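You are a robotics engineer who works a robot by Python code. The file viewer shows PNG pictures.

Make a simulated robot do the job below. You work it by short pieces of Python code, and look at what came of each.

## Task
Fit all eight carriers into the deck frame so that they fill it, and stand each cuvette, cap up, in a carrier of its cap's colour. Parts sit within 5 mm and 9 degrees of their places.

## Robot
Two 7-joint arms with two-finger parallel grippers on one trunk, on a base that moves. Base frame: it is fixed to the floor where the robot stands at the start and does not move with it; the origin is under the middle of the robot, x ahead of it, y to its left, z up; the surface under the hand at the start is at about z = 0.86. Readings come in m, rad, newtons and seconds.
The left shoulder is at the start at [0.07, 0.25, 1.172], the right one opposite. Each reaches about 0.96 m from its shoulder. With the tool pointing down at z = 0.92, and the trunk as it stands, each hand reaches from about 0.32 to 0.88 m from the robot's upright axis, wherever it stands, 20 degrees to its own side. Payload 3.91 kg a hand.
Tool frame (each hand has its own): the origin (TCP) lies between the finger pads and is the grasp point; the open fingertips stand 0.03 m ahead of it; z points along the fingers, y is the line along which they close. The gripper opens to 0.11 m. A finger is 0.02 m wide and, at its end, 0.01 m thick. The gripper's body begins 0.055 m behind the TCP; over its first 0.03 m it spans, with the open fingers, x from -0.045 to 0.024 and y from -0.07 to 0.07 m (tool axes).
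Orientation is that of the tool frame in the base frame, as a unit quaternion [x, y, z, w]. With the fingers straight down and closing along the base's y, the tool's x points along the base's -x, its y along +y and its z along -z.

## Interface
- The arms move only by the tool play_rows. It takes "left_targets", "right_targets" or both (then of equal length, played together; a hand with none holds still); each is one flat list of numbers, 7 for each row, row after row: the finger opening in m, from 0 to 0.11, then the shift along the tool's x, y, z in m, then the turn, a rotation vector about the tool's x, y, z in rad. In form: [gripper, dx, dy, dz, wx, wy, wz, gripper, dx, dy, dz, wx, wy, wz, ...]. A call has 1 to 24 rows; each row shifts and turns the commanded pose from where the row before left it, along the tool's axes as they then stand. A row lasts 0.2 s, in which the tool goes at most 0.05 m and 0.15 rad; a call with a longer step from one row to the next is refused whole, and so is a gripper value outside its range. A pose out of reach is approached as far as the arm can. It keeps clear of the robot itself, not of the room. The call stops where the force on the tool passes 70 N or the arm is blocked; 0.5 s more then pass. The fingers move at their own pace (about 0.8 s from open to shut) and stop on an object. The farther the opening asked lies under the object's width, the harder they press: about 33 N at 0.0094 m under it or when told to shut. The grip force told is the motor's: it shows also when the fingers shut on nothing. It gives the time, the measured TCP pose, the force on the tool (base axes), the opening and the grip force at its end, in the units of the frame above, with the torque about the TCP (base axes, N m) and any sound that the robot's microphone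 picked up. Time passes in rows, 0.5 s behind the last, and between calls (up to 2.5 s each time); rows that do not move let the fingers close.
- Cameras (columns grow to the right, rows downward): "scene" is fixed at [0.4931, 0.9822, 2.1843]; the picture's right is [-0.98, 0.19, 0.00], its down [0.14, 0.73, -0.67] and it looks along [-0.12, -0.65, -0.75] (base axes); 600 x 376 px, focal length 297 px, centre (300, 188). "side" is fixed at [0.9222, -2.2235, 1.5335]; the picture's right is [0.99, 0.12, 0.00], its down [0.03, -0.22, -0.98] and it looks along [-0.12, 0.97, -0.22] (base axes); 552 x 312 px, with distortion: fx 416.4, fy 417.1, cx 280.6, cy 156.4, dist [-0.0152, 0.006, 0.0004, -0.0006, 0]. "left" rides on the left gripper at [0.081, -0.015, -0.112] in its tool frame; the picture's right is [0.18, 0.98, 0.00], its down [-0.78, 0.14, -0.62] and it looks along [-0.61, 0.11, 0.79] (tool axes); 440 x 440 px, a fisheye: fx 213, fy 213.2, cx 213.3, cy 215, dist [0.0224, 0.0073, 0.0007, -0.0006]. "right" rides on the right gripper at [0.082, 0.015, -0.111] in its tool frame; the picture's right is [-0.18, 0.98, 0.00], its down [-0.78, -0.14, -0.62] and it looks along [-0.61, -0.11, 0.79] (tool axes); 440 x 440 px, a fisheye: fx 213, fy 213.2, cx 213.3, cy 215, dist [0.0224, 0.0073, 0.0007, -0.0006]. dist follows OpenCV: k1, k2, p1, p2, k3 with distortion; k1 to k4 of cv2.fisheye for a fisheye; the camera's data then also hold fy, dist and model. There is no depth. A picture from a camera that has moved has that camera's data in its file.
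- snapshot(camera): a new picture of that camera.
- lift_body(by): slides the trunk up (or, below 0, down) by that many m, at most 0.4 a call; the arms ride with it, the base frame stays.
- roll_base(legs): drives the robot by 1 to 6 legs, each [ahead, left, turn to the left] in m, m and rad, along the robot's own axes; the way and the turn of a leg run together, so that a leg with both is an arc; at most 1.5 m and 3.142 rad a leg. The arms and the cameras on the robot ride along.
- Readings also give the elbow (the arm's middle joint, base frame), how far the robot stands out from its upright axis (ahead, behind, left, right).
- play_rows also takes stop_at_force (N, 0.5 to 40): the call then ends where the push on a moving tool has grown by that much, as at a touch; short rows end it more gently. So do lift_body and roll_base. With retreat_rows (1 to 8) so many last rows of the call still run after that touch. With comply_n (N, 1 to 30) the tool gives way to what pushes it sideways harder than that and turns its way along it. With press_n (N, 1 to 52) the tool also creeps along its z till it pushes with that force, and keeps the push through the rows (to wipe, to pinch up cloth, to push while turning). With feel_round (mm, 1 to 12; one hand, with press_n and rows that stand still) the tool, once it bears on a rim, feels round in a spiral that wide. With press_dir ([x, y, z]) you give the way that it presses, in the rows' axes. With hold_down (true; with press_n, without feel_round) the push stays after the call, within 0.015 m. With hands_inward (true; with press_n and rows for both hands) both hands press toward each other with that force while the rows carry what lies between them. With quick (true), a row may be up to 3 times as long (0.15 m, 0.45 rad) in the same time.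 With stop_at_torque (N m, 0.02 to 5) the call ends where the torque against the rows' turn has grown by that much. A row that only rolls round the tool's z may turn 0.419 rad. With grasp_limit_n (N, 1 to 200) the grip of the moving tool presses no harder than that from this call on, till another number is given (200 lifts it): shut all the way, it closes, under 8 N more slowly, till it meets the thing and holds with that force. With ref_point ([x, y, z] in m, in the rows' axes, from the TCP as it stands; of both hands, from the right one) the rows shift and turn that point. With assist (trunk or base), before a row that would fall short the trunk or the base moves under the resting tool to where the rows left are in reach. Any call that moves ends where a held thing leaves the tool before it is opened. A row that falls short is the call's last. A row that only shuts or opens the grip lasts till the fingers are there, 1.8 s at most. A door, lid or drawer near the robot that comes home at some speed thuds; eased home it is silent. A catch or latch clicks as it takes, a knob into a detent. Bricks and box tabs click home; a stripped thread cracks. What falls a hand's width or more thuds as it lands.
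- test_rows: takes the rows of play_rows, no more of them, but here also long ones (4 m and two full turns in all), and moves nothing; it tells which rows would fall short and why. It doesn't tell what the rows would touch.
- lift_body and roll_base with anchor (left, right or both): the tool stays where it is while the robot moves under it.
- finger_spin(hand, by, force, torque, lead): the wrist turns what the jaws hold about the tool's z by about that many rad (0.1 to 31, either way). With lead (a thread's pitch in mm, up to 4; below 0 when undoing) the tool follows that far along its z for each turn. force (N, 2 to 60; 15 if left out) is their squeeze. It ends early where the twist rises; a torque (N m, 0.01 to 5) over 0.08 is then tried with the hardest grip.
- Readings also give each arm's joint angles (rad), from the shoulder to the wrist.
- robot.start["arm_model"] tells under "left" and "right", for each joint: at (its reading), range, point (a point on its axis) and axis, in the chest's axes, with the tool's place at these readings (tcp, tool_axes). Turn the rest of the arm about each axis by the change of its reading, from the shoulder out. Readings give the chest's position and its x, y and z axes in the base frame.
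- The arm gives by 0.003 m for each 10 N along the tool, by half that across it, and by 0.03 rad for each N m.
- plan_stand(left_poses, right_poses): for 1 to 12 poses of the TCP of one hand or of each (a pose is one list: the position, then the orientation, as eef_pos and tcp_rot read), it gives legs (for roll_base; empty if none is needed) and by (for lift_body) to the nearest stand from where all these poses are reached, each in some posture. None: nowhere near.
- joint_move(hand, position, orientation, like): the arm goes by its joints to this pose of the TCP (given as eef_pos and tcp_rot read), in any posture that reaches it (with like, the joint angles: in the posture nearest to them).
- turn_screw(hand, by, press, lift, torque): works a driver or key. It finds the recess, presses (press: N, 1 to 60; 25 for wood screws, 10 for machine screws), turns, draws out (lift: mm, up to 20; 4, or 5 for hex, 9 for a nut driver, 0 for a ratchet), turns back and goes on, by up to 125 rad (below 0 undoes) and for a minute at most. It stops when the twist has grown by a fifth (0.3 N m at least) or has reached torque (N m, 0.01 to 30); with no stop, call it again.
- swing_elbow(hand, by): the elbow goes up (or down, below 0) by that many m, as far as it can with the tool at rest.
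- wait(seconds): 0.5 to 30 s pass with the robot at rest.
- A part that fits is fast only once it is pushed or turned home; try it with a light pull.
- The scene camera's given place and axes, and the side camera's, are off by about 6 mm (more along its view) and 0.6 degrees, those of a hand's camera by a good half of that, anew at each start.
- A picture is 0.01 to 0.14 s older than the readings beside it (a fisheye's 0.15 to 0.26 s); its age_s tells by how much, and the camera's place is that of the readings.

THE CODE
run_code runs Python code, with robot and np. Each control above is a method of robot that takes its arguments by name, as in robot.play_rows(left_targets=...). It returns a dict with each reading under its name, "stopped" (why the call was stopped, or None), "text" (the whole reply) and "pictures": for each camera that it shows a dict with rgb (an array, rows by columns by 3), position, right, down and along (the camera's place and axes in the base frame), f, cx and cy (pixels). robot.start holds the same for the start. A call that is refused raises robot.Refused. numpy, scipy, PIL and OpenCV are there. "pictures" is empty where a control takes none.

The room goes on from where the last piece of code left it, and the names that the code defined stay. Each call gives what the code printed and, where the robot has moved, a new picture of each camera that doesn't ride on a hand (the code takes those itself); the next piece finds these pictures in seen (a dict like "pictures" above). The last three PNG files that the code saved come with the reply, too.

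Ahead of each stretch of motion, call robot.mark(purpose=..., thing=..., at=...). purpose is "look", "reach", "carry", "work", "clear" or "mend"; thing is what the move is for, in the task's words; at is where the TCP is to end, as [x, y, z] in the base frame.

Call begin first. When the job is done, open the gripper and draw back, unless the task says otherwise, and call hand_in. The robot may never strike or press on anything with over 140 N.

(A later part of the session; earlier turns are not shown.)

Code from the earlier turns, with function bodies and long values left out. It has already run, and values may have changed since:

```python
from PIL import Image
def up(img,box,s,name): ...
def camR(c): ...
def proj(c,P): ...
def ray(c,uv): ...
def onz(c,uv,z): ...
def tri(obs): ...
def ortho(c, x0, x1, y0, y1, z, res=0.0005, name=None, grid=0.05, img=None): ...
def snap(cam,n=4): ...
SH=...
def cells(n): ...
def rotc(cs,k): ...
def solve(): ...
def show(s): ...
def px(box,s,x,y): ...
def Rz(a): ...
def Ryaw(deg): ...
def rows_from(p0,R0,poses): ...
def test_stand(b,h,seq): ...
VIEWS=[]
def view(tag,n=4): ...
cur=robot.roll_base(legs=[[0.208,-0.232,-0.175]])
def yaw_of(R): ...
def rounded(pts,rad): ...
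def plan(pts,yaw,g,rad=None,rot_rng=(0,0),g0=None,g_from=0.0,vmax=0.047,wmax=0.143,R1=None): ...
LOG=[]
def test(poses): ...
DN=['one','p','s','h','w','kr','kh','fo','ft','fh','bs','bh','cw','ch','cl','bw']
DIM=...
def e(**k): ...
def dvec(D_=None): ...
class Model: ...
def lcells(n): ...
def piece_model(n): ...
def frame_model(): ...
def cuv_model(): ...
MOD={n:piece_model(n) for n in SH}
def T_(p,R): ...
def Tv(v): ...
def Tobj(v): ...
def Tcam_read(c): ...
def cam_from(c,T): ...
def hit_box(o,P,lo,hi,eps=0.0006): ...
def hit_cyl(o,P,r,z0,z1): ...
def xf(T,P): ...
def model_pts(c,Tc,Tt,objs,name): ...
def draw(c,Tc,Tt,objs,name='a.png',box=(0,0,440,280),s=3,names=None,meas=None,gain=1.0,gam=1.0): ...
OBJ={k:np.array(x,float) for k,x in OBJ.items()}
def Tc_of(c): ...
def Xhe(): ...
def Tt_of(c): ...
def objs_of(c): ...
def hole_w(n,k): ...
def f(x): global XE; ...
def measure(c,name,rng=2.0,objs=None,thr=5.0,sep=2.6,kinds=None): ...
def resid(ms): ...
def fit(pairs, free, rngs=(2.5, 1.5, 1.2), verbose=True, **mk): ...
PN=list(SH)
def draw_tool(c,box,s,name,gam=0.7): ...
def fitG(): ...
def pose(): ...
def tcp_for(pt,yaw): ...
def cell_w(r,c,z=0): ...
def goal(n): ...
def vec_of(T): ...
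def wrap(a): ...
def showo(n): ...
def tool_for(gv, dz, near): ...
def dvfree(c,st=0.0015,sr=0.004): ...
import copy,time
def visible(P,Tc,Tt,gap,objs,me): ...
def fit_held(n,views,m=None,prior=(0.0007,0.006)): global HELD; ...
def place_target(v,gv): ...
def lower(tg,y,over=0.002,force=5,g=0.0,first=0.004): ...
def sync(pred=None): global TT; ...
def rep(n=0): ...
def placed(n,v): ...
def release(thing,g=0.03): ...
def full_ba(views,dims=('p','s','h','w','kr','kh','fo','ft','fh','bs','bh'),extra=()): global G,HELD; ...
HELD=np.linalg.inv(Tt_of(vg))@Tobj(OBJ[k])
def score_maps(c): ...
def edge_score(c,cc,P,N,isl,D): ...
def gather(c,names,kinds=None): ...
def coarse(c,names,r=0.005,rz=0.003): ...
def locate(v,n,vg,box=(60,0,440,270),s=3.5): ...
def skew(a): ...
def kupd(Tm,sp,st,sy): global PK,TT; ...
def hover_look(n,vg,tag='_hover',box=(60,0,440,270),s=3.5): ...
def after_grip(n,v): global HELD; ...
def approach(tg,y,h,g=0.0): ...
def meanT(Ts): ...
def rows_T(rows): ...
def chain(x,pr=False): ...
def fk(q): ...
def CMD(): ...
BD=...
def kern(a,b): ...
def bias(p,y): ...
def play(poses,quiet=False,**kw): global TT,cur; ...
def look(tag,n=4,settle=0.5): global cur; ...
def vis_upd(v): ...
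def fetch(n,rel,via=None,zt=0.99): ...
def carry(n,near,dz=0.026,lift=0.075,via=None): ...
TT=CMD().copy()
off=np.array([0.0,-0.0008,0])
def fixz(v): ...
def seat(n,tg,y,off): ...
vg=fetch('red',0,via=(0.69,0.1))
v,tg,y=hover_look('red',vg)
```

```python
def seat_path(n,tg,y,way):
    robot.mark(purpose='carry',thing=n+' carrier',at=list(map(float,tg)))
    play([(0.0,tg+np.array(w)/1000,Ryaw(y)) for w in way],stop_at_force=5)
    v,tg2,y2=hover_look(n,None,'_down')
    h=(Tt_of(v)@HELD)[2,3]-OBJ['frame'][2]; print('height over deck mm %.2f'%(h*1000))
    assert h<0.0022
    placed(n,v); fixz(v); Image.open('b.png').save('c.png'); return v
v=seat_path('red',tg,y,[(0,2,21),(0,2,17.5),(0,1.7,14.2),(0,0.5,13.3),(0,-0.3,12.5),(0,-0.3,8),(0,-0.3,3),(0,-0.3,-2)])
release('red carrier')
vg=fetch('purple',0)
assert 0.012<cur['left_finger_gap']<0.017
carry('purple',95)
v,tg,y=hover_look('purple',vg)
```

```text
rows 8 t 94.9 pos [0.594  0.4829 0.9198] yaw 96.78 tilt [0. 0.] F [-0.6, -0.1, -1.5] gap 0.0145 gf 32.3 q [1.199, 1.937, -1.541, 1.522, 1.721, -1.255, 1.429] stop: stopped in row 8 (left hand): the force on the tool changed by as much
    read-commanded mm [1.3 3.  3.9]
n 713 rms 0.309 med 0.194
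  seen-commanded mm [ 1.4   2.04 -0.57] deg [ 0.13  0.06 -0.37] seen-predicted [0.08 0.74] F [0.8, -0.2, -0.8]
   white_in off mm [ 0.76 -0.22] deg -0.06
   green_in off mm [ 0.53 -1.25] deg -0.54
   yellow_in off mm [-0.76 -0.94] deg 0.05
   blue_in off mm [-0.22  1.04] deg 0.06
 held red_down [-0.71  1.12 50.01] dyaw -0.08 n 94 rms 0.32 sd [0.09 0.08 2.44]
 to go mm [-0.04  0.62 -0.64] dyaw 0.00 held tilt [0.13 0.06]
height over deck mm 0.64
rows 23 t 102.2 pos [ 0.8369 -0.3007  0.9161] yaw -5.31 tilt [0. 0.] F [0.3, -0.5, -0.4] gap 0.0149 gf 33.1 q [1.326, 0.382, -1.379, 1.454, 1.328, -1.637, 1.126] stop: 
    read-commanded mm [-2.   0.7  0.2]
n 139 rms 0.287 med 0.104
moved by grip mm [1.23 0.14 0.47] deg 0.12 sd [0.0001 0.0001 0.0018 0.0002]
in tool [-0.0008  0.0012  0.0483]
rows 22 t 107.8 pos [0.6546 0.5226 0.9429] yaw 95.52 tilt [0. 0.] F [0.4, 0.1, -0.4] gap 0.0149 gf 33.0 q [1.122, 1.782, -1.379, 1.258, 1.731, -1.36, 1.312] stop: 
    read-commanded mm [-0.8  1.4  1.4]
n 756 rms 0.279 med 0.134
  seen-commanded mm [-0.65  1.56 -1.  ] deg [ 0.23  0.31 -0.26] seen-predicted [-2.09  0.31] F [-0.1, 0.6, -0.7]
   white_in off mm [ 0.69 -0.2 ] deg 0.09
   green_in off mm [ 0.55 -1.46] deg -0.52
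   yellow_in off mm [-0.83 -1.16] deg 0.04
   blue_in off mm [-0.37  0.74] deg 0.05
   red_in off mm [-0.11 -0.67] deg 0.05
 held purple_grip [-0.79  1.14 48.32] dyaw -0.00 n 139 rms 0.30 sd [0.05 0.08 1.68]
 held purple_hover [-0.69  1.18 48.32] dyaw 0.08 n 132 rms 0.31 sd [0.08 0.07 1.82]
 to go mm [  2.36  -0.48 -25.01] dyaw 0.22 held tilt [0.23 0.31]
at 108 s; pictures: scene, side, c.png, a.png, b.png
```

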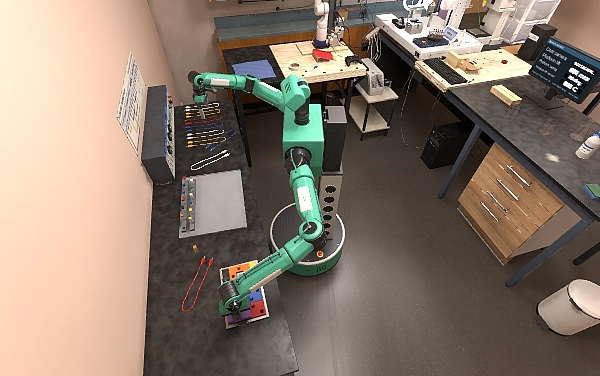

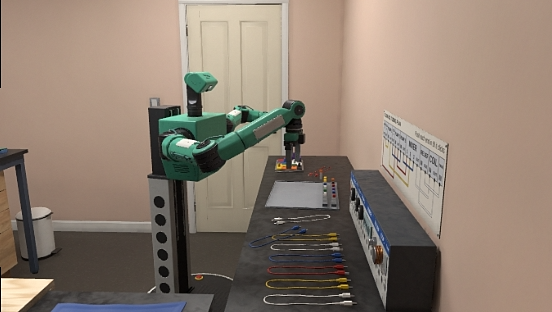

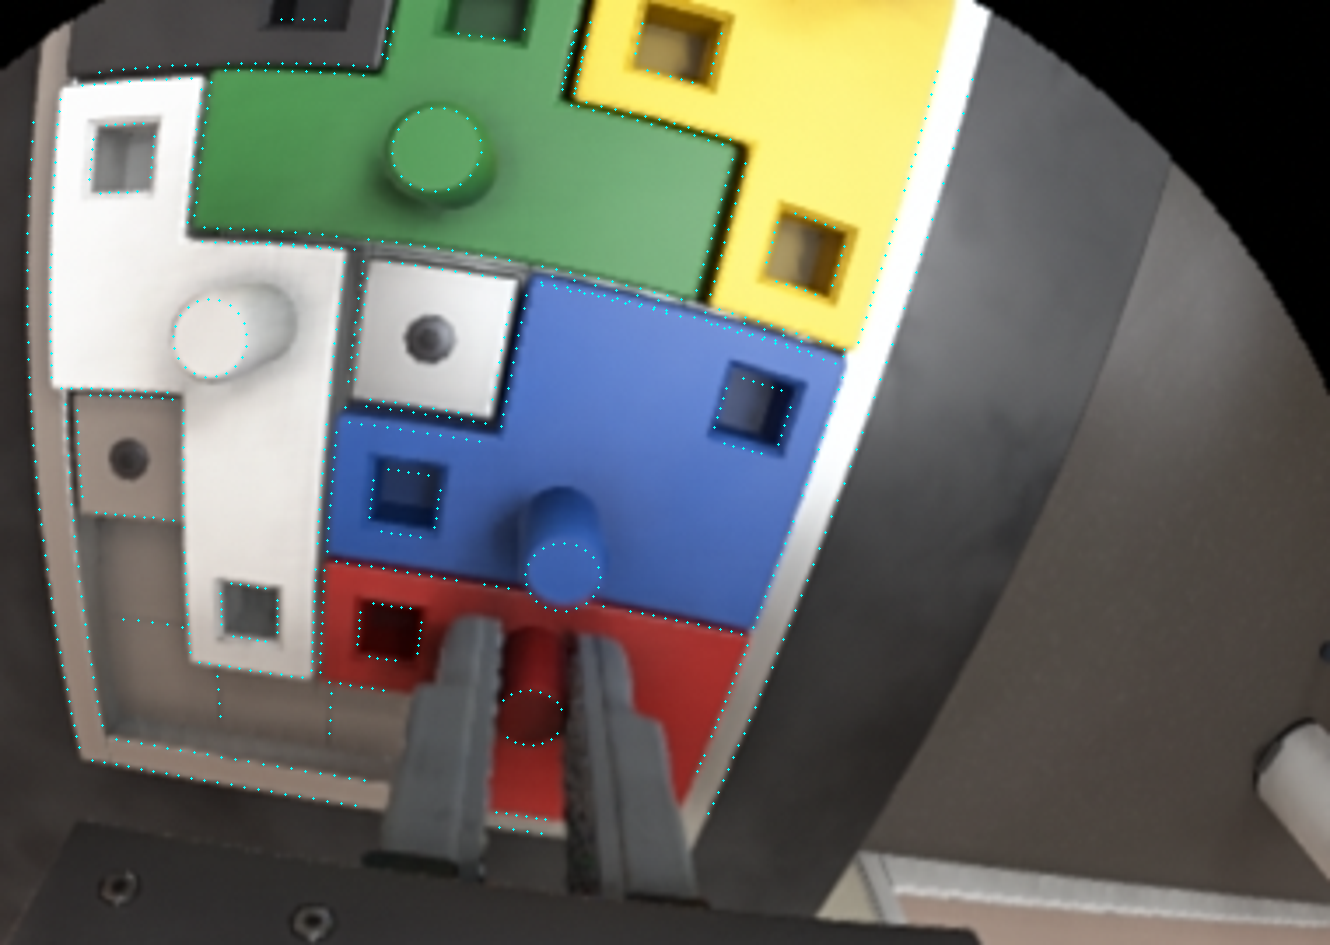

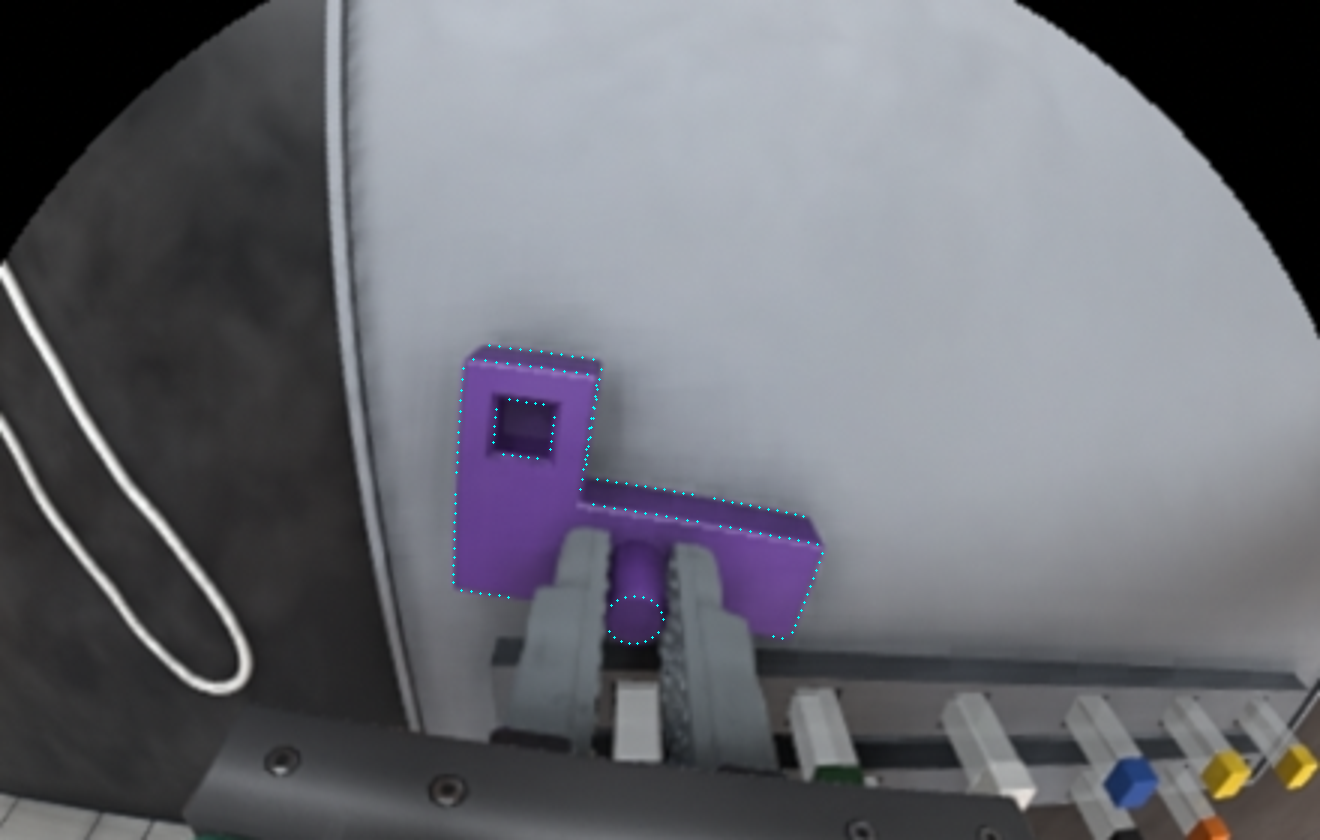

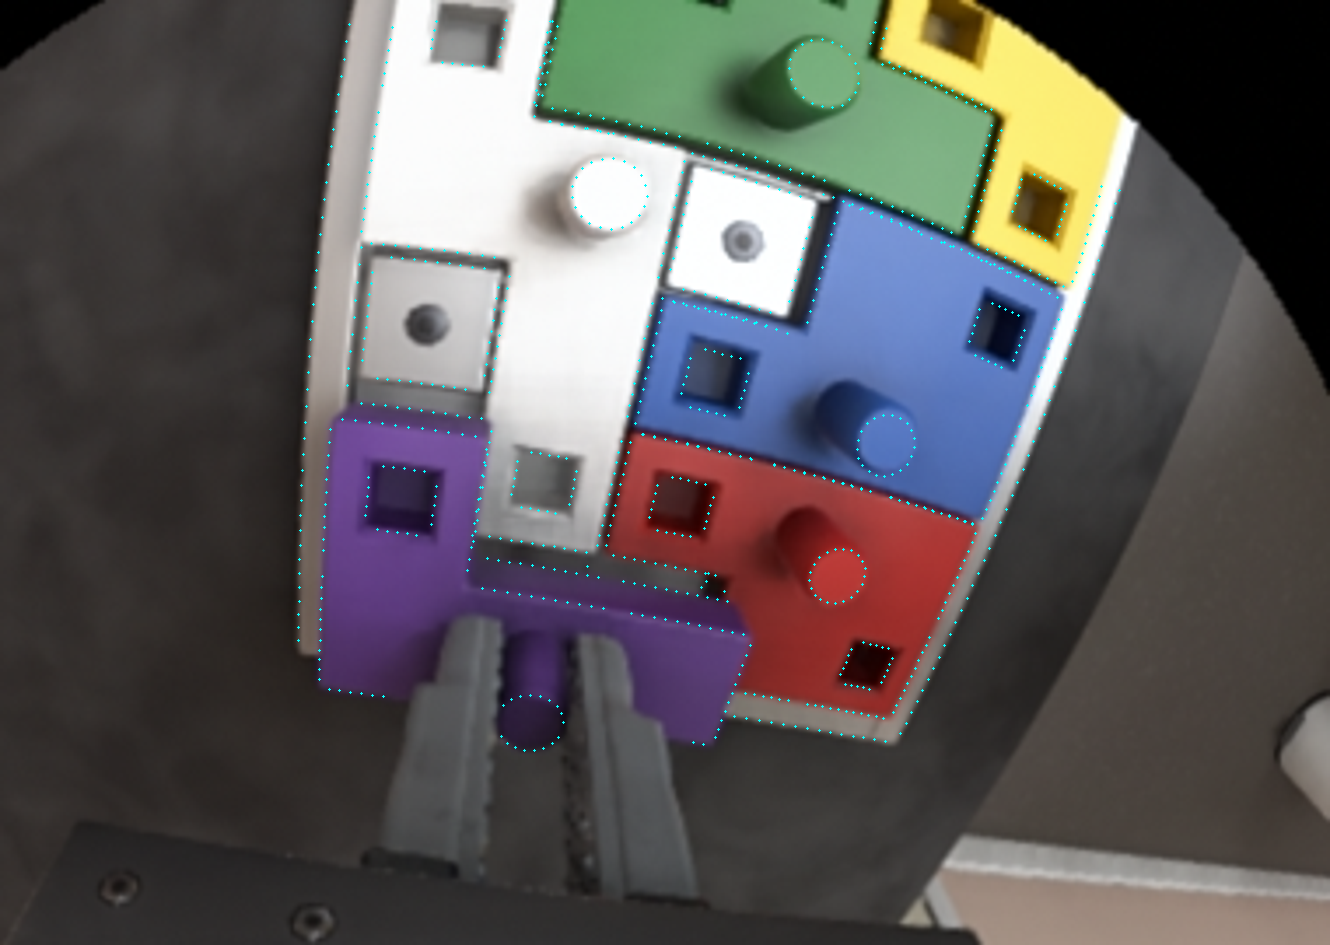

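```python
OBJ['blue_in'][:2]=goal('blue')[:2]+[-0.0002,-0.0007]
v=seat_path('purple',tg,y,[(1.2,0.6,21),(1.3,0.6,17.5),(1.1,0.5,14.2),(0.2,0,12.5),(0.2,0,8),(0.2,0,3),(0.2,0,-2)])
```

```text
rows 7 t 110.2 pos [0.6571 0.5221 0.9149] yaw 95.74 tilt [0. 0.] F [-0.3, 0.7, 4.5] gap 0.0149 gf 32.6 q [1.1, 1.759, -1.422, 1.241, 1.758, -1.299, 1.314] stop: 
    read-commanded mm [-1.   1.3  3.3]
n 740 rms 0.306 med 0.119
  seen-commanded mm [-0.17  0.83  1.99] deg [0.11 0.18 0.06] seen-predicted [-0.26 -0.6 ] F [1.3, 0.7, 3.9]
   white_in off mm [ 0.81 -0.27] deg 0.11
   green_in off mm [ 0.6  -1.52] deg -0.45
   yellow_in off mm [-0.84 -1.18] deg 0.06
   blue_in off mm [-0.23 -0.9 ] deg 0.05
   red_in off mm [-0.16 -0.72] deg 0.07
 held purple_down [-0.8   1.18 48.32] dyaw -0.17 n 105 rms 0.45 sd [0.08 0.08 2.07]
 to go mm [-0.76  0.79  0.01] dyaw -0.15 held tilt [0.11 0.18]
height over deck mm -0.01
at 111 s; pictures: scene, side, b.png, c.png
```

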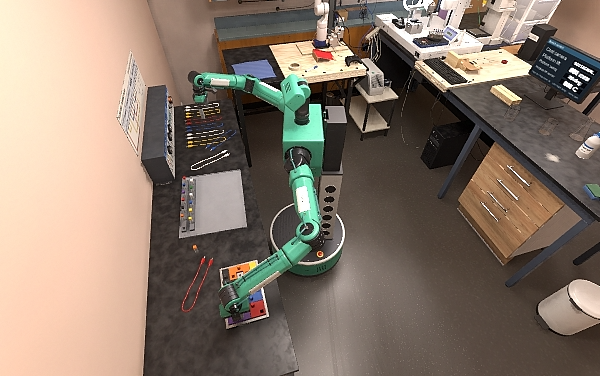

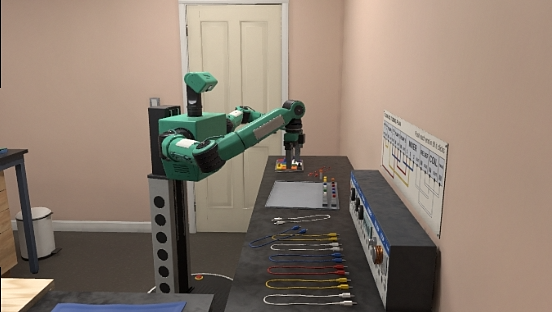

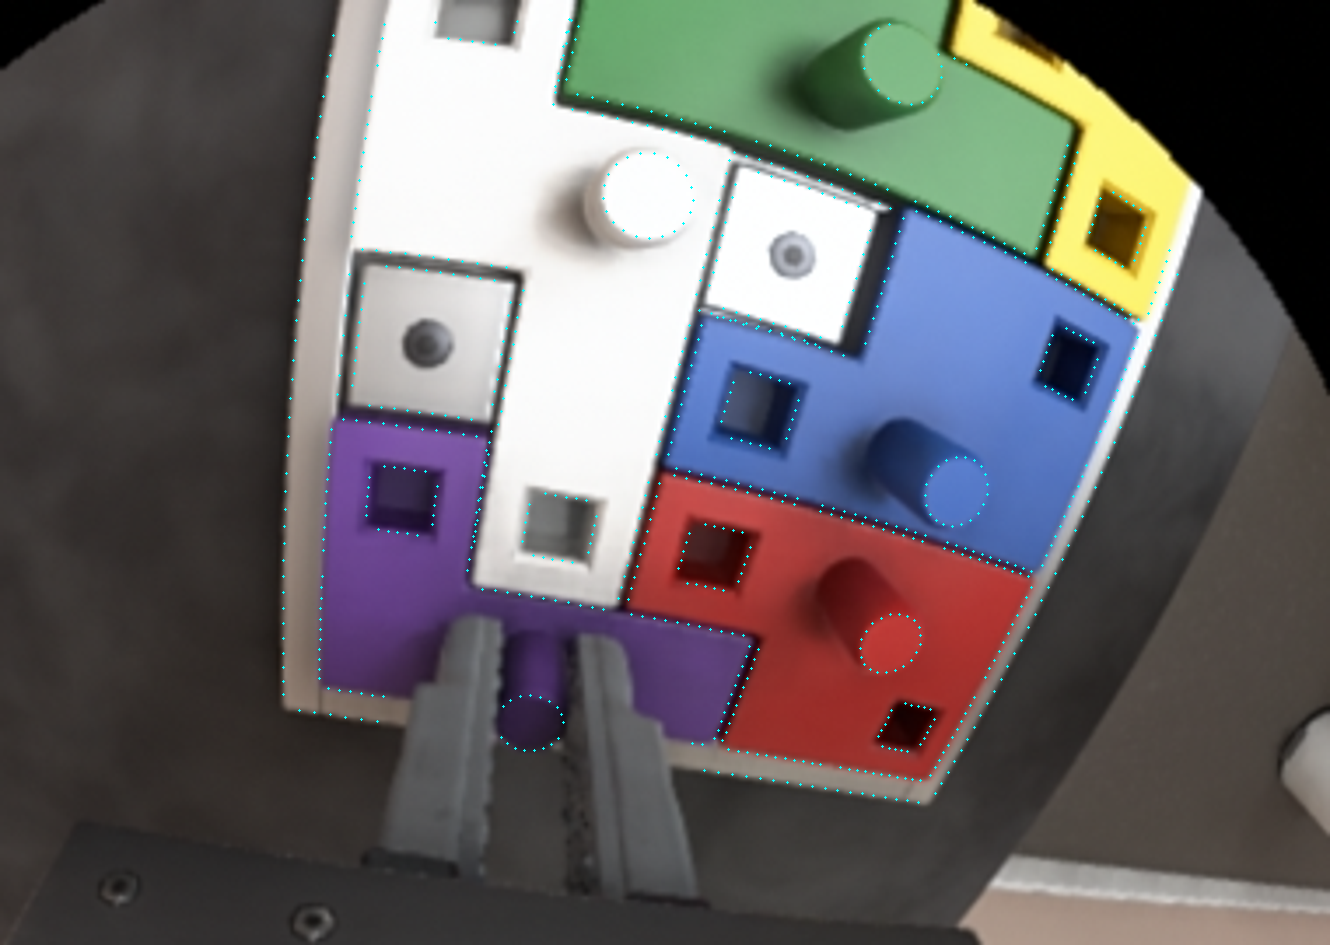

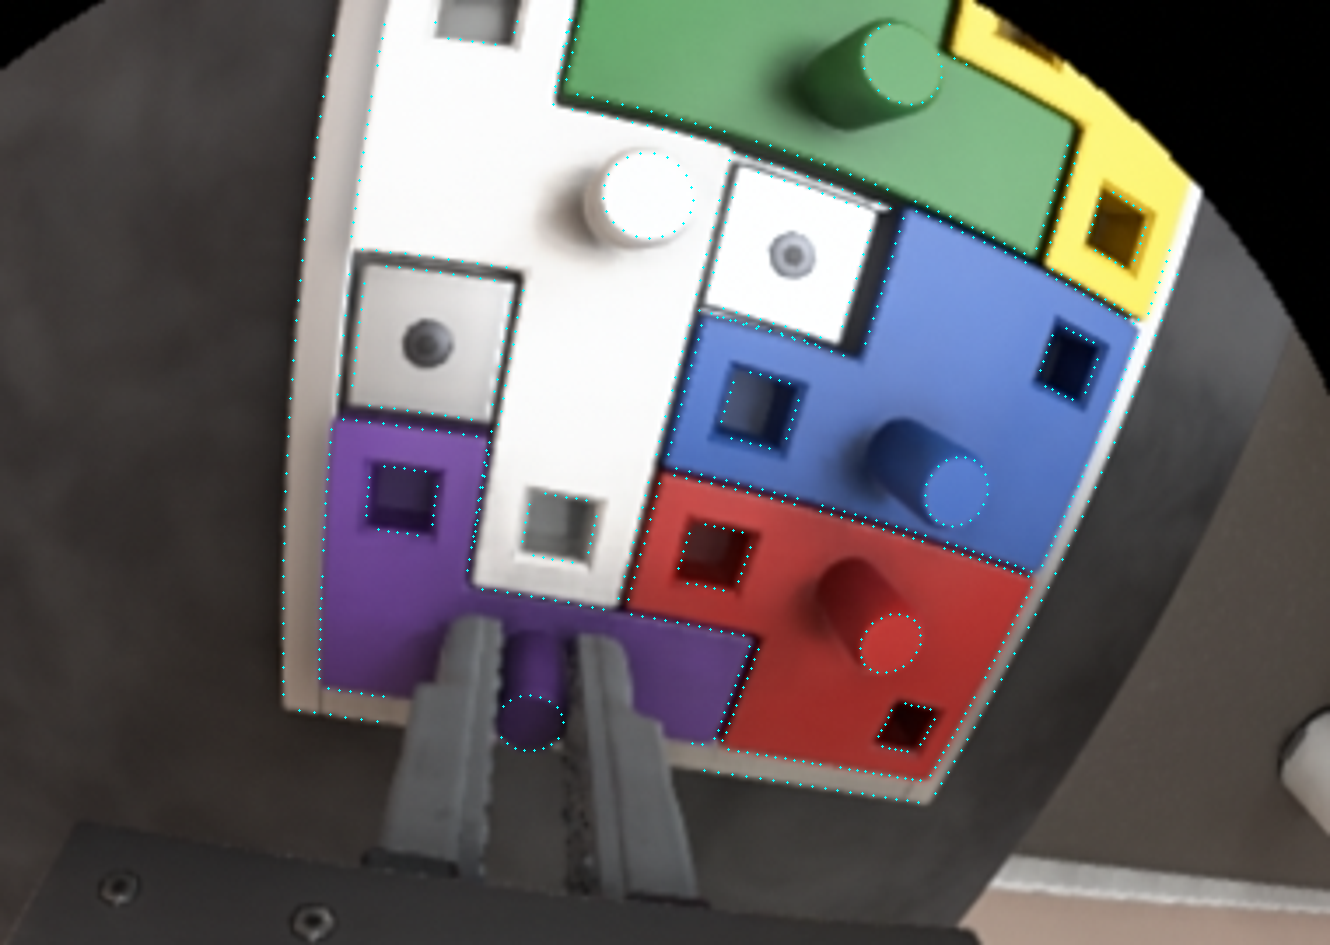

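```python
VT={c['tag']:c for c in VIEWS}
cpx={'wA':(215,492),'g':(290,483),'wB':(376,474),'bA':(474,467),'yA':(580,461),'yB':(689,457),'rA':(203,558),'bB':(272,551),'p':(349,543),'rB':(438,539),'k':(536,534),'oA':(637,531),'oB':(1001,421)}
c=VT['mat0']; cc=cam_from(c,Tc_of(c))
cg=VT['black_grip']; cp=VT['black_pre']
for n,a,b in [('yB',(1058,513),(919,402)),('yA',(946,709),(857,557)),('oA',(1119,645),(996,510))]:
    print(n,tri([(cc,px((0,0),3,*cpx[n])),(cam_from(cg,Tc_of(cg)),px((0,0),3,*a)),(cam_from(cp,Tc_of(cp)),px((0,0),3,*b))]))
CN=['c_'+n for n in cpx]
for n,uv in cpx.items(): OBJ['c_'+n]=np.r_[onz(cc,px((0,0),3,*uv),0.9255 if n!='oB' else 0.921),0.03,0,0]
for t in ['mat0','black_pre','black_grip','yellow_grip','purple_grip','green_grip']:
    VT[t]['objs'].update({n:'cuv' for n in CN})
draw(cg,Tc_of(cg),Tt_of(cg),objs_of(cg),'a.png',box=(260,80,410,280),s=6)
c=VT['purple_grip']; draw(c,Tc_of(c),Tt_of(c),objs_of(c),'b.png',box=(150,200,440,300),s=5)
up(cg['rgb'],(260,80,410,280),6,'c.png')
```

```text
yB (array([ 0.87955132, -0.01734371,  0.92248082]), [array([0. , 0.2]), array([-0.1,  0.6]), array([-0.3, -0.6])])
yA (array([ 0.88170515, -0.07319751,  0.91990221]), [array([-0.1, -0.3]), array([ 0.2, -0. ]), array([0.4, 0. ])])
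oA (array([ 0.92305042, -0.04389771,  0.92023044]), [array([-0. ,  0.1]), array([0.2, 0. ]), array([-0.3, -0.1])])
at 111 s; pictures: a.png, b.png, c.png
```

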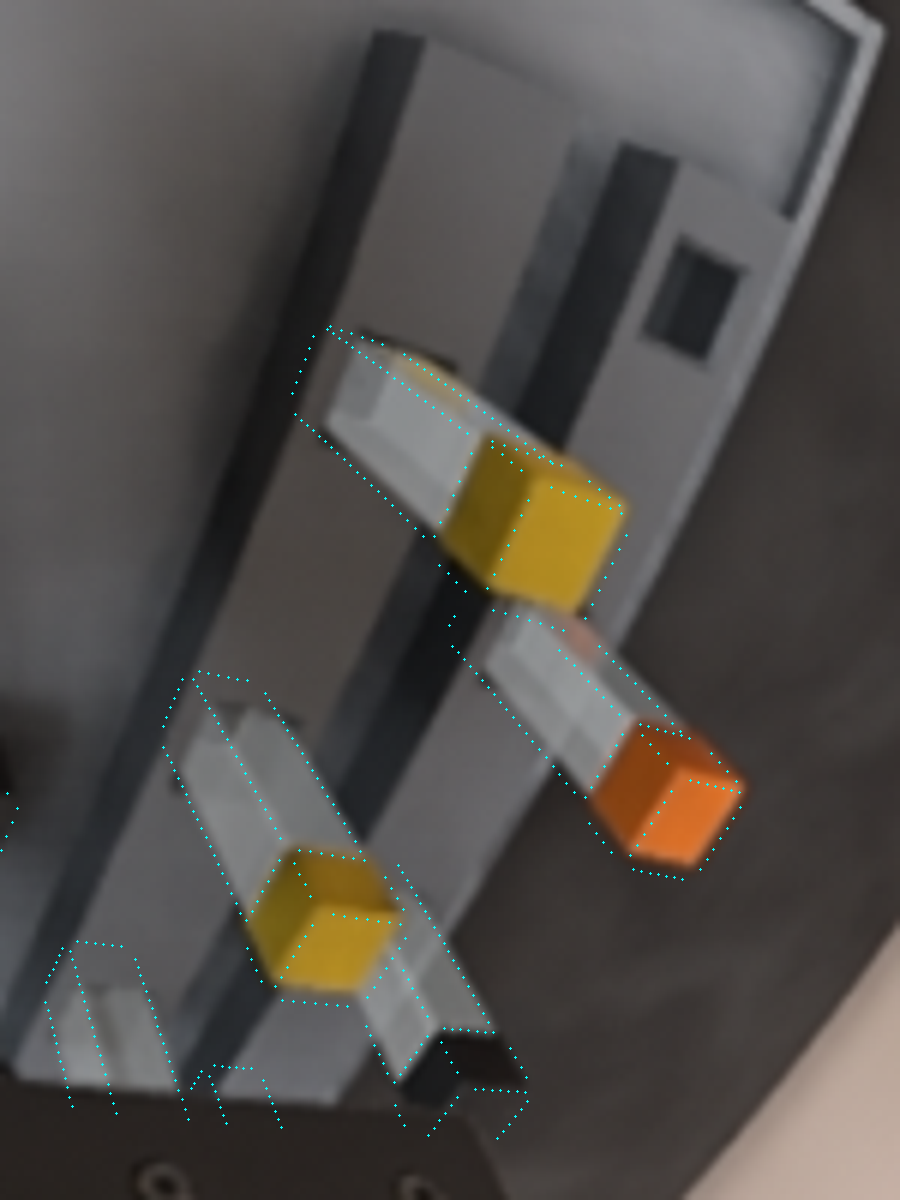

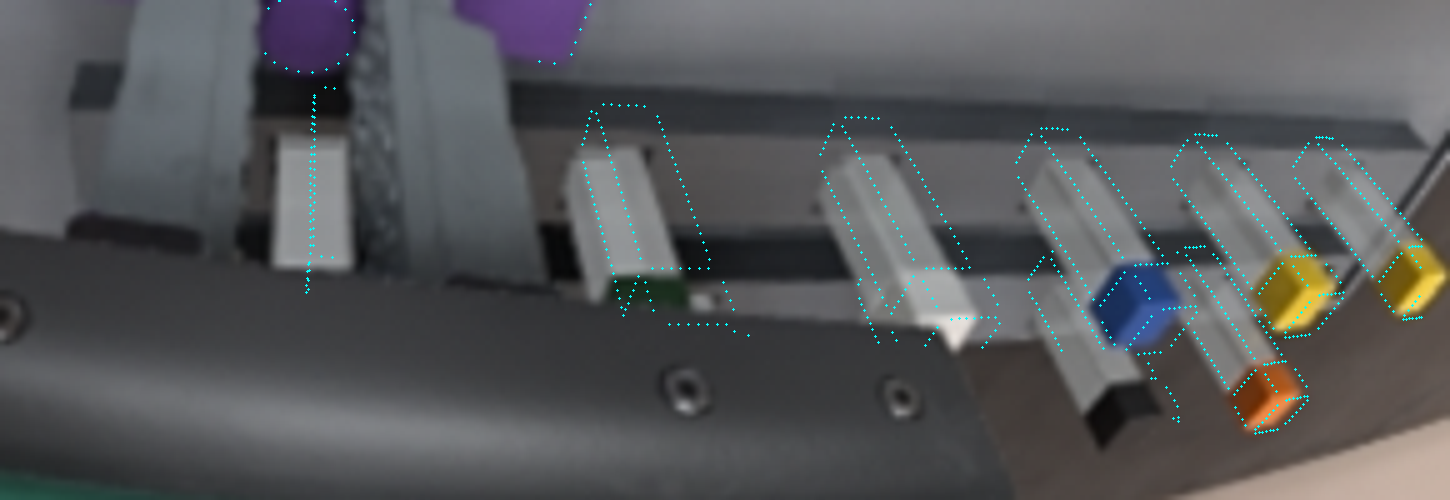

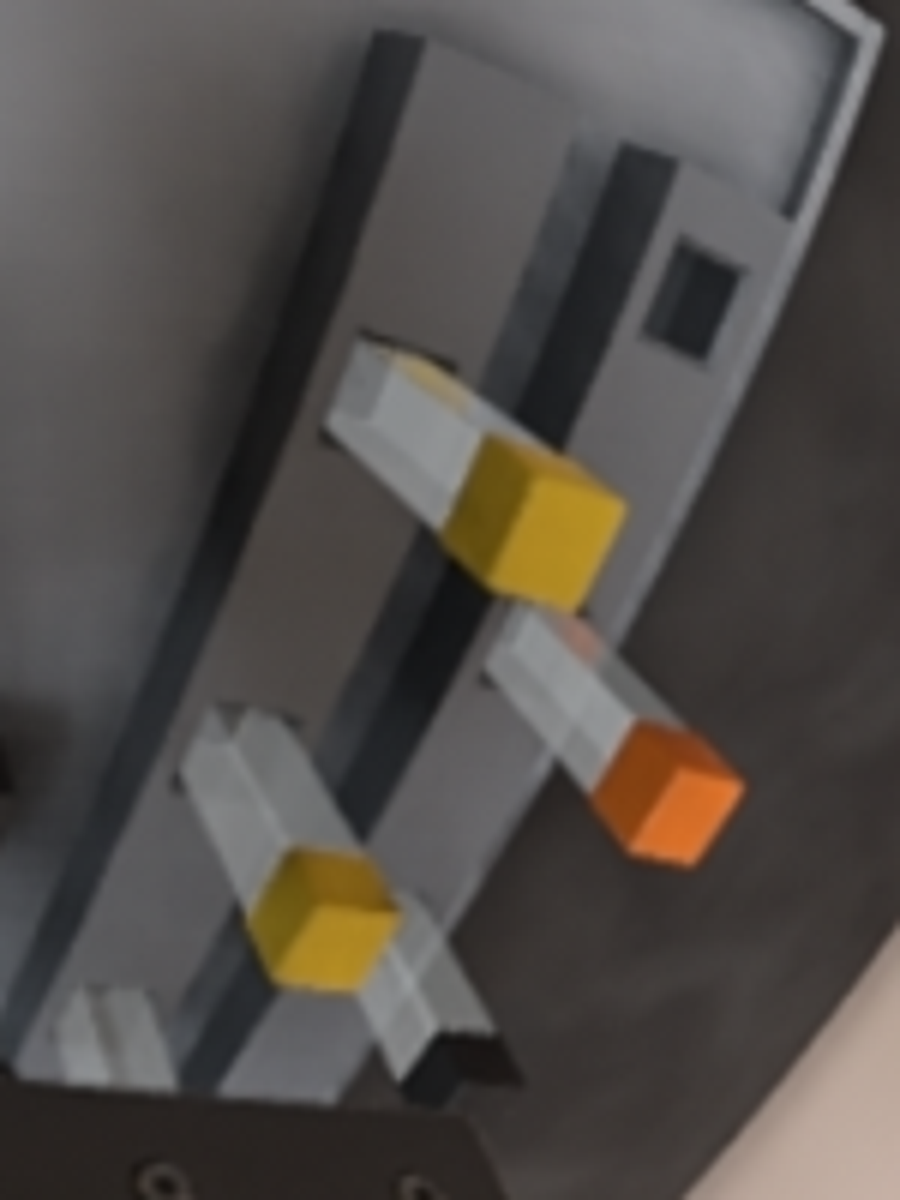

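```python
Mr=Model(); Mr.seg([e(),e(),e(one=-0.005)],[e(one=0.01),e(),e(one=-0.005)],(0,0,-1),(0,0,-1),'none'); Mr.boxes=[[[e(one=-0.036),e(one=-0.2),e(one=-0.012)],[e(one=0.036),e(one=0.2),e(one=0.001)]]]; MOD['rack']=Mr.done()
OBJ['rack']=np.array([0.904,-0.16,0.878,0.025,0,0])
DIM.update(cw=0.013,ch=0.010,cl=0.054)
for n,uv in cpx.items(): OBJ['c_'+n]=np.r_[onz(cc,px((0,0),3,*uv),0.9215 if n!='oB' else 0.918),0.025,0,0]
CV=[VT[t] for t in ['mat0','black_pre','black_grip','yellow_grip','purple_grip','green_grip']]
for c in CV: c['objs']['rack']='rack'
RN=CN[:-1]
for t in ['yellow_grip','purple_grip']: print(coarse(VT[t],RN,0.004,0.001))
free=[('dim',k,0,0.002) for k in['cw','ch','bw']]+[('objs',RN,2,0.003),('objs',RN,3,0.03)]+[('obj',n,i,0.002) for n in RN for i in(0,1)]+dvfree(VT['yellow_grip'],0.001,0.003)+dvfree(VT['purple_grip'],0.001,0.003)
ms,sd=fit([(c,n) for c in CV for n in RN],free,rngs=(2.5,1.8,1.2))
print({k:round(float(DIM[k]),5) for k in['cw','ch','bw']},np.round(sd[:5],4))
ms,sd=fit([(VT[t],'c_oB') for t in['mat0','green_grip']],[('obj','c_oB',i,0.003 if i<3 else 0.2) for i in range(4)],rngs=(2.5,1.8,1.2),sep=1.5)
for n in CN: showo(n)
draw(cg,Tc_of(cg),Tt_of(cg),objs_of(cg),'a.png',box=(260,110,410,280),s=6)
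c=VT['purple_grip']; draw(c,Tc_of(c),Tt_of(c),objs_of(c),'b.png',box=(150,200,440,300),s=5)
c=VT['mat0']; draw(c,Tc_of(c),Tt_of(c),objs_of(c),'c.png',box=(55,115,350,200),s=5)
```

```text
[ 0.0038 -0.001   0.001 ]
[-0.0016 -0.0028  0.001 ]
n 2264 rms 0.256 med 0.112
{'cw': 0.01327, 'ch': 0.01076, 'bw': 0.01231} [0.0001 0.0001 0.     0.0001 0.0045]
n 214 rms 0.206 med 0.112
c_wA [ 0.8876 -0.2967  0.9227] yaw 2.29 tilt [0. 0.]
c_g [ 0.8861 -0.2409  0.9227] yaw 2.29 tilt [0. 0.]
c_wB [ 0.8843 -0.1851  0.9227] yaw 2.29 tilt [0. 0.]
c_bA [ 0.8828 -0.1289  0.9227] yaw 2.29 tilt [0. 0.]
c_yA [ 0.8812 -0.0728  0.9227] yaw 2.29 tilt [0. 0.]
c_yB [ 0.8795 -0.0167  0.9227] yaw 2.29 tilt [0. 0.]
c_rA [ 0.9303 -0.3235  0.9227] yaw 2.29 tilt [0. 0.]
c_bB [ 0.9284 -0.2674  0.9227] yaw 2.29 tilt [0. 0.]
c_p [ 0.9269 -0.2118  0.9227] yaw 2.29 tilt [0. 0.]
c_rB [ 0.9256 -0.1559  0.9227] yaw 2.29 tilt [0. 0.]
c_k [ 0.924  -0.0994  0.9227] yaw 2.29 tilt [0. 0.]
c_oA [ 0.9223 -0.0434  0.9227] yaw 2.29 tilt [0. 0.]
c_oB [0.8502 0.1581 0.9132] yaw 8.47 tilt [0. 0.]
at 111 s; pictures: a.png, b.png, c.png
```

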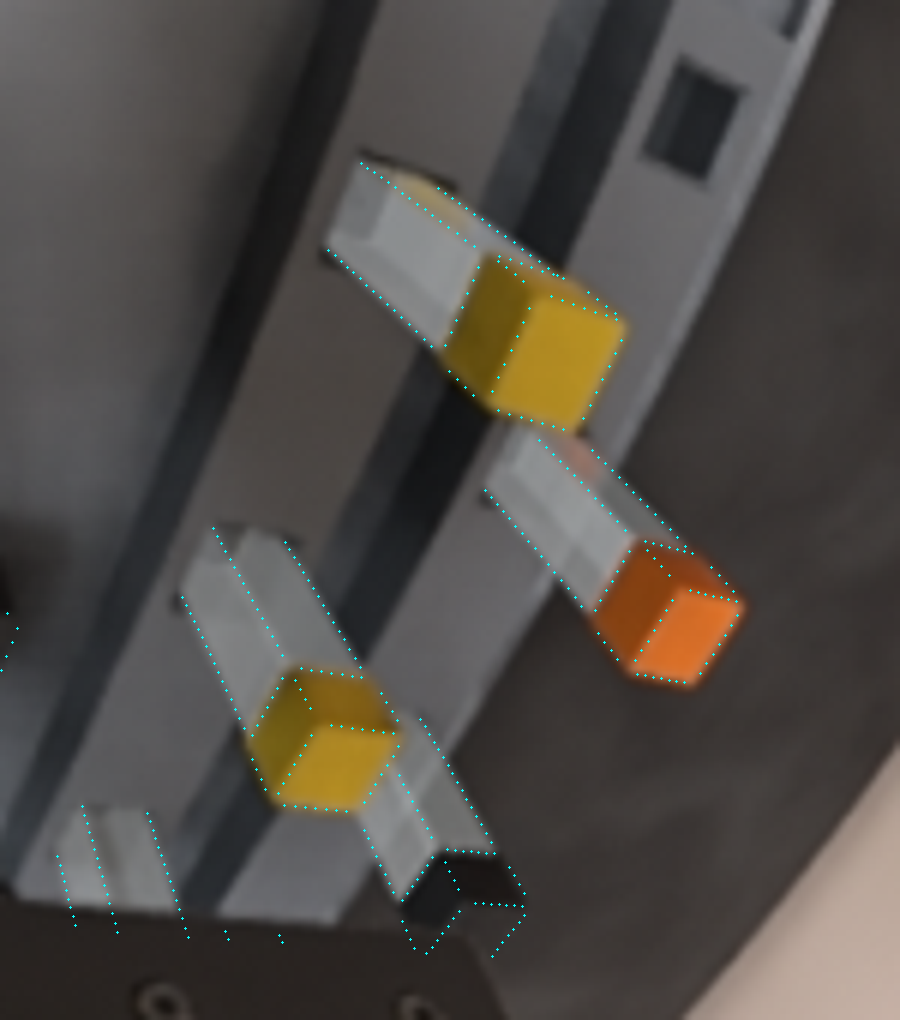

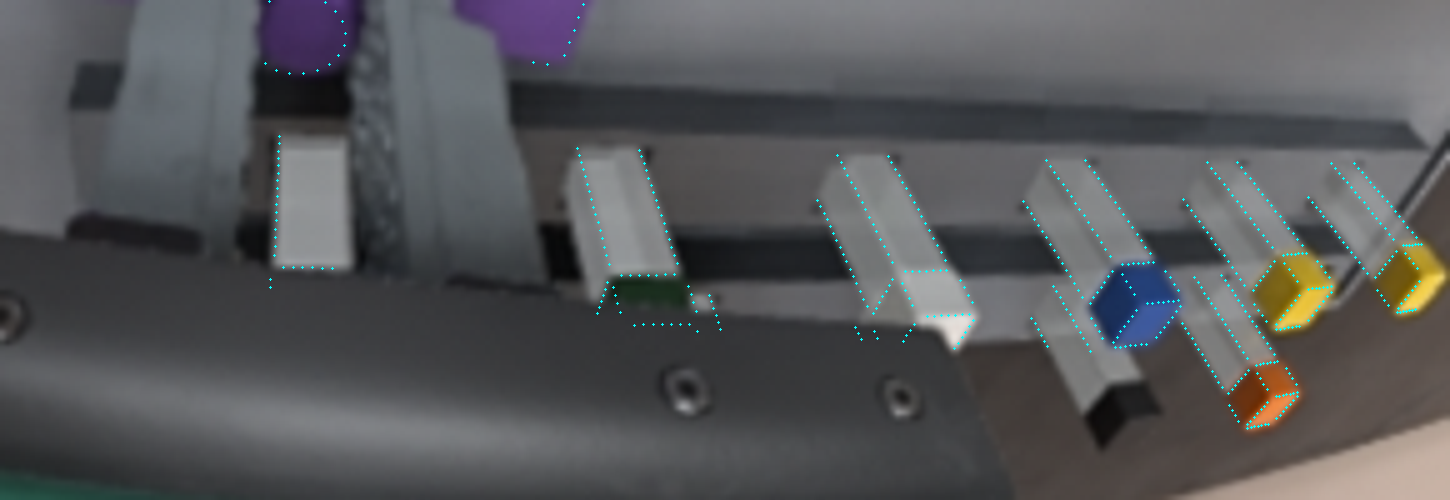

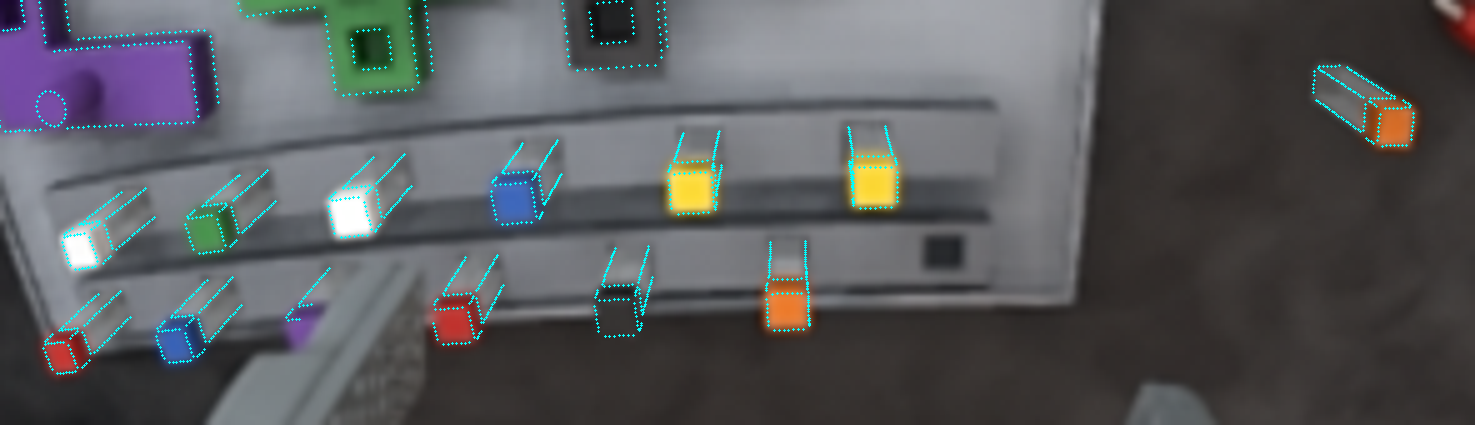

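```python
DN+=['rw','rh','rq']; DIM.update(rw=0.027,rh=0.011,rq=0.0145)
MOD.update({n:piece_model(n) for n in SH}); MOD['frame']=frame_model(); MOD['cuv']=cuv_model()
def bar_model(nh,y0,y1):
    M=Model(); Z=e(); B=e(rh=-1); a=e(rw=.5)
    for sg in(-1,1):
        M.seg([a*sg,e(one=y0),Z],[a*sg,e(one=y1),Z],(0,0,1),(sg,0,0),'rtop',step=0.005); M.seg([a*sg,e(one=y0),B],[a*sg,e(one=y1),B],(0,0,-1),(sg,0,0),'rbot',step=0.005)
    for k in range(nh): M.rect(e(rq=-.5),e(rq=.5),e(one=0.056*k,rq=-.5),e(one=0.056*k,rq=.5),Z,'rhole',sg=-1,step=0.002,m=0.003)
    M.boxes=[[[-a,e(one=y0),B],[a,e(one=y1),Z]]]; return M.done()
MOD['bar1']=bar_model(6,-0.035,0.315); MOD['bar2']=bar_model(7,-0.01,0.345)
for n in RN: OBJ[n][3]=np.radians(1.66)
OBJ['bar1']=np.r_[OBJ['c_wA'][:2],0.8785,np.radians(1.66),0,0]; OBJ['bar2']=np.r_[OBJ['c_rA'][:2],0.8785,np.radians(1.66),0,0]
for c in CV: c['objs'].pop('rack'); c['objs'].update(bar1='bar1',bar2='bar2')
BN=['bar1','bar2']
free=[('dim',k,0,0.003) for k in['rw','rh','rq']]+[('objs',BN,2,0.003),('objs',BN,3,0.01)]+[('obj',n,0,0.001) for n in BN]
ms,sd=fit([(c,n) for c in CV for n in BN],free,rngs=(2.5,2,1.2))
print({k:round(float(DIM[k]),5) for k in['rw','rh','rq']}); showo('bar1'); showo('bar2')
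draw(cg,Tc_of(cg),Tt_of(cg),objs_of(cg),'a.png',box=(260,80,410,280),s=5)
for t in['yellow_grip','purple_grip']:
    c=VT[t]; z=(Tt_of(c)-c['C'])[:3,3]*1000; print(t,np.round(z,1)); 
BD.append((c['C'][:2,3],-5,z))
FV=[c for c in VIEWS if any(s in c['tag'] for s in('hover','down','rim2')) and c['tag']!='orange_down']
IN=[n+'_in' for n in PN]; DIM['w']=0.0158
pairs=[(c,k) for c in FV for k in c['objs'] if (k=='frame' or k in IN) and not(k=='blue_in' and c['tag']=='red_hover')]
free=[('dim',k,0,0.002) for k in['w','s','h','kr','kh','fo','ft','fh','bs','bh']]+[('obj',k,i,0.0006 if i<3 else 0.006) for k in IN for i in(0,1,3)]+sum([dvfree(c,0.002,0.004) for c in FV],[])
t0=time.time(); ms,sd=fit(pairs,free,rngs=(1.5,1.1)); print(time.time()-t0)
print({k:round(float(x),5) for k,x in DIM.items()})
for kk in IN:
    gv=goal(kk[:-3]); print('  ',kk,'off mm',np.round((OBJ[kk]-gv)[:2]*1000,2),'deg %.2f'%wrap(np.degrees(OBJ[kk][3]-gv[3])))
c=VT['blue_down']; draw(c,Tc_of(c),Tt_of(c),objs_of(c),'b.png',box=(70,0,310,180),s=6)
```

```text
n 980 rms 0.372 med 0.182
{'rw': 0.02431, 'rh': 0.01381, 'rq': 0.01531}
bar1 [ 0.8875 -0.2967  0.8808] yaw 1.61 tilt [0. 0.]
bar2 [ 0.9302 -0.3235  0.8808] yaw 1.61 tilt [0. 0.]
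yellow_grip [-1.  -0.4 -0.8]
purple_grip [ 0.6 -1.6 -0.5]
n 10863 rms 0.297 med 0.163
30.95312786102295
{'one': 1.0, 'p': 0.03204, 's': 0.00074, 'h': 0.01702, 'w': 0.01638, 'kr': 0.00654, 'kh': 0.02439, 'fo': 0.00093, 'ft': 0.00944, 'fh': 0.0102, 'bs': 0.00183, 'bh': 0.01025, 'cw': 0.01327, 'ch': 0.01076, 'cl': 0.054, 'bw': 0.01231, 'rw': 0.02431, 'rh': 0.01381, 'rq': 0.01531}
   yellow_in off mm [-0.44 -0.88] deg 0.16
   blue_in off mm [ 0.04 -0.75] deg 0.06
   white_in off mm [ 0.61 -0.14] deg -0.06
   green_in off mm [ 0.64 -1.11] deg -0.40
   red_in off mm [ 0.05 -0.79] deg 0.09
   orange_in off mm [-0.07 -0.81] deg 0.12
   purple_in off mm [ 0.76 -0.79] deg 0.15
   black_in off mm [ 0.09 -0.96] deg 0.04
at 111 s; pictures: a.png, b.png
```

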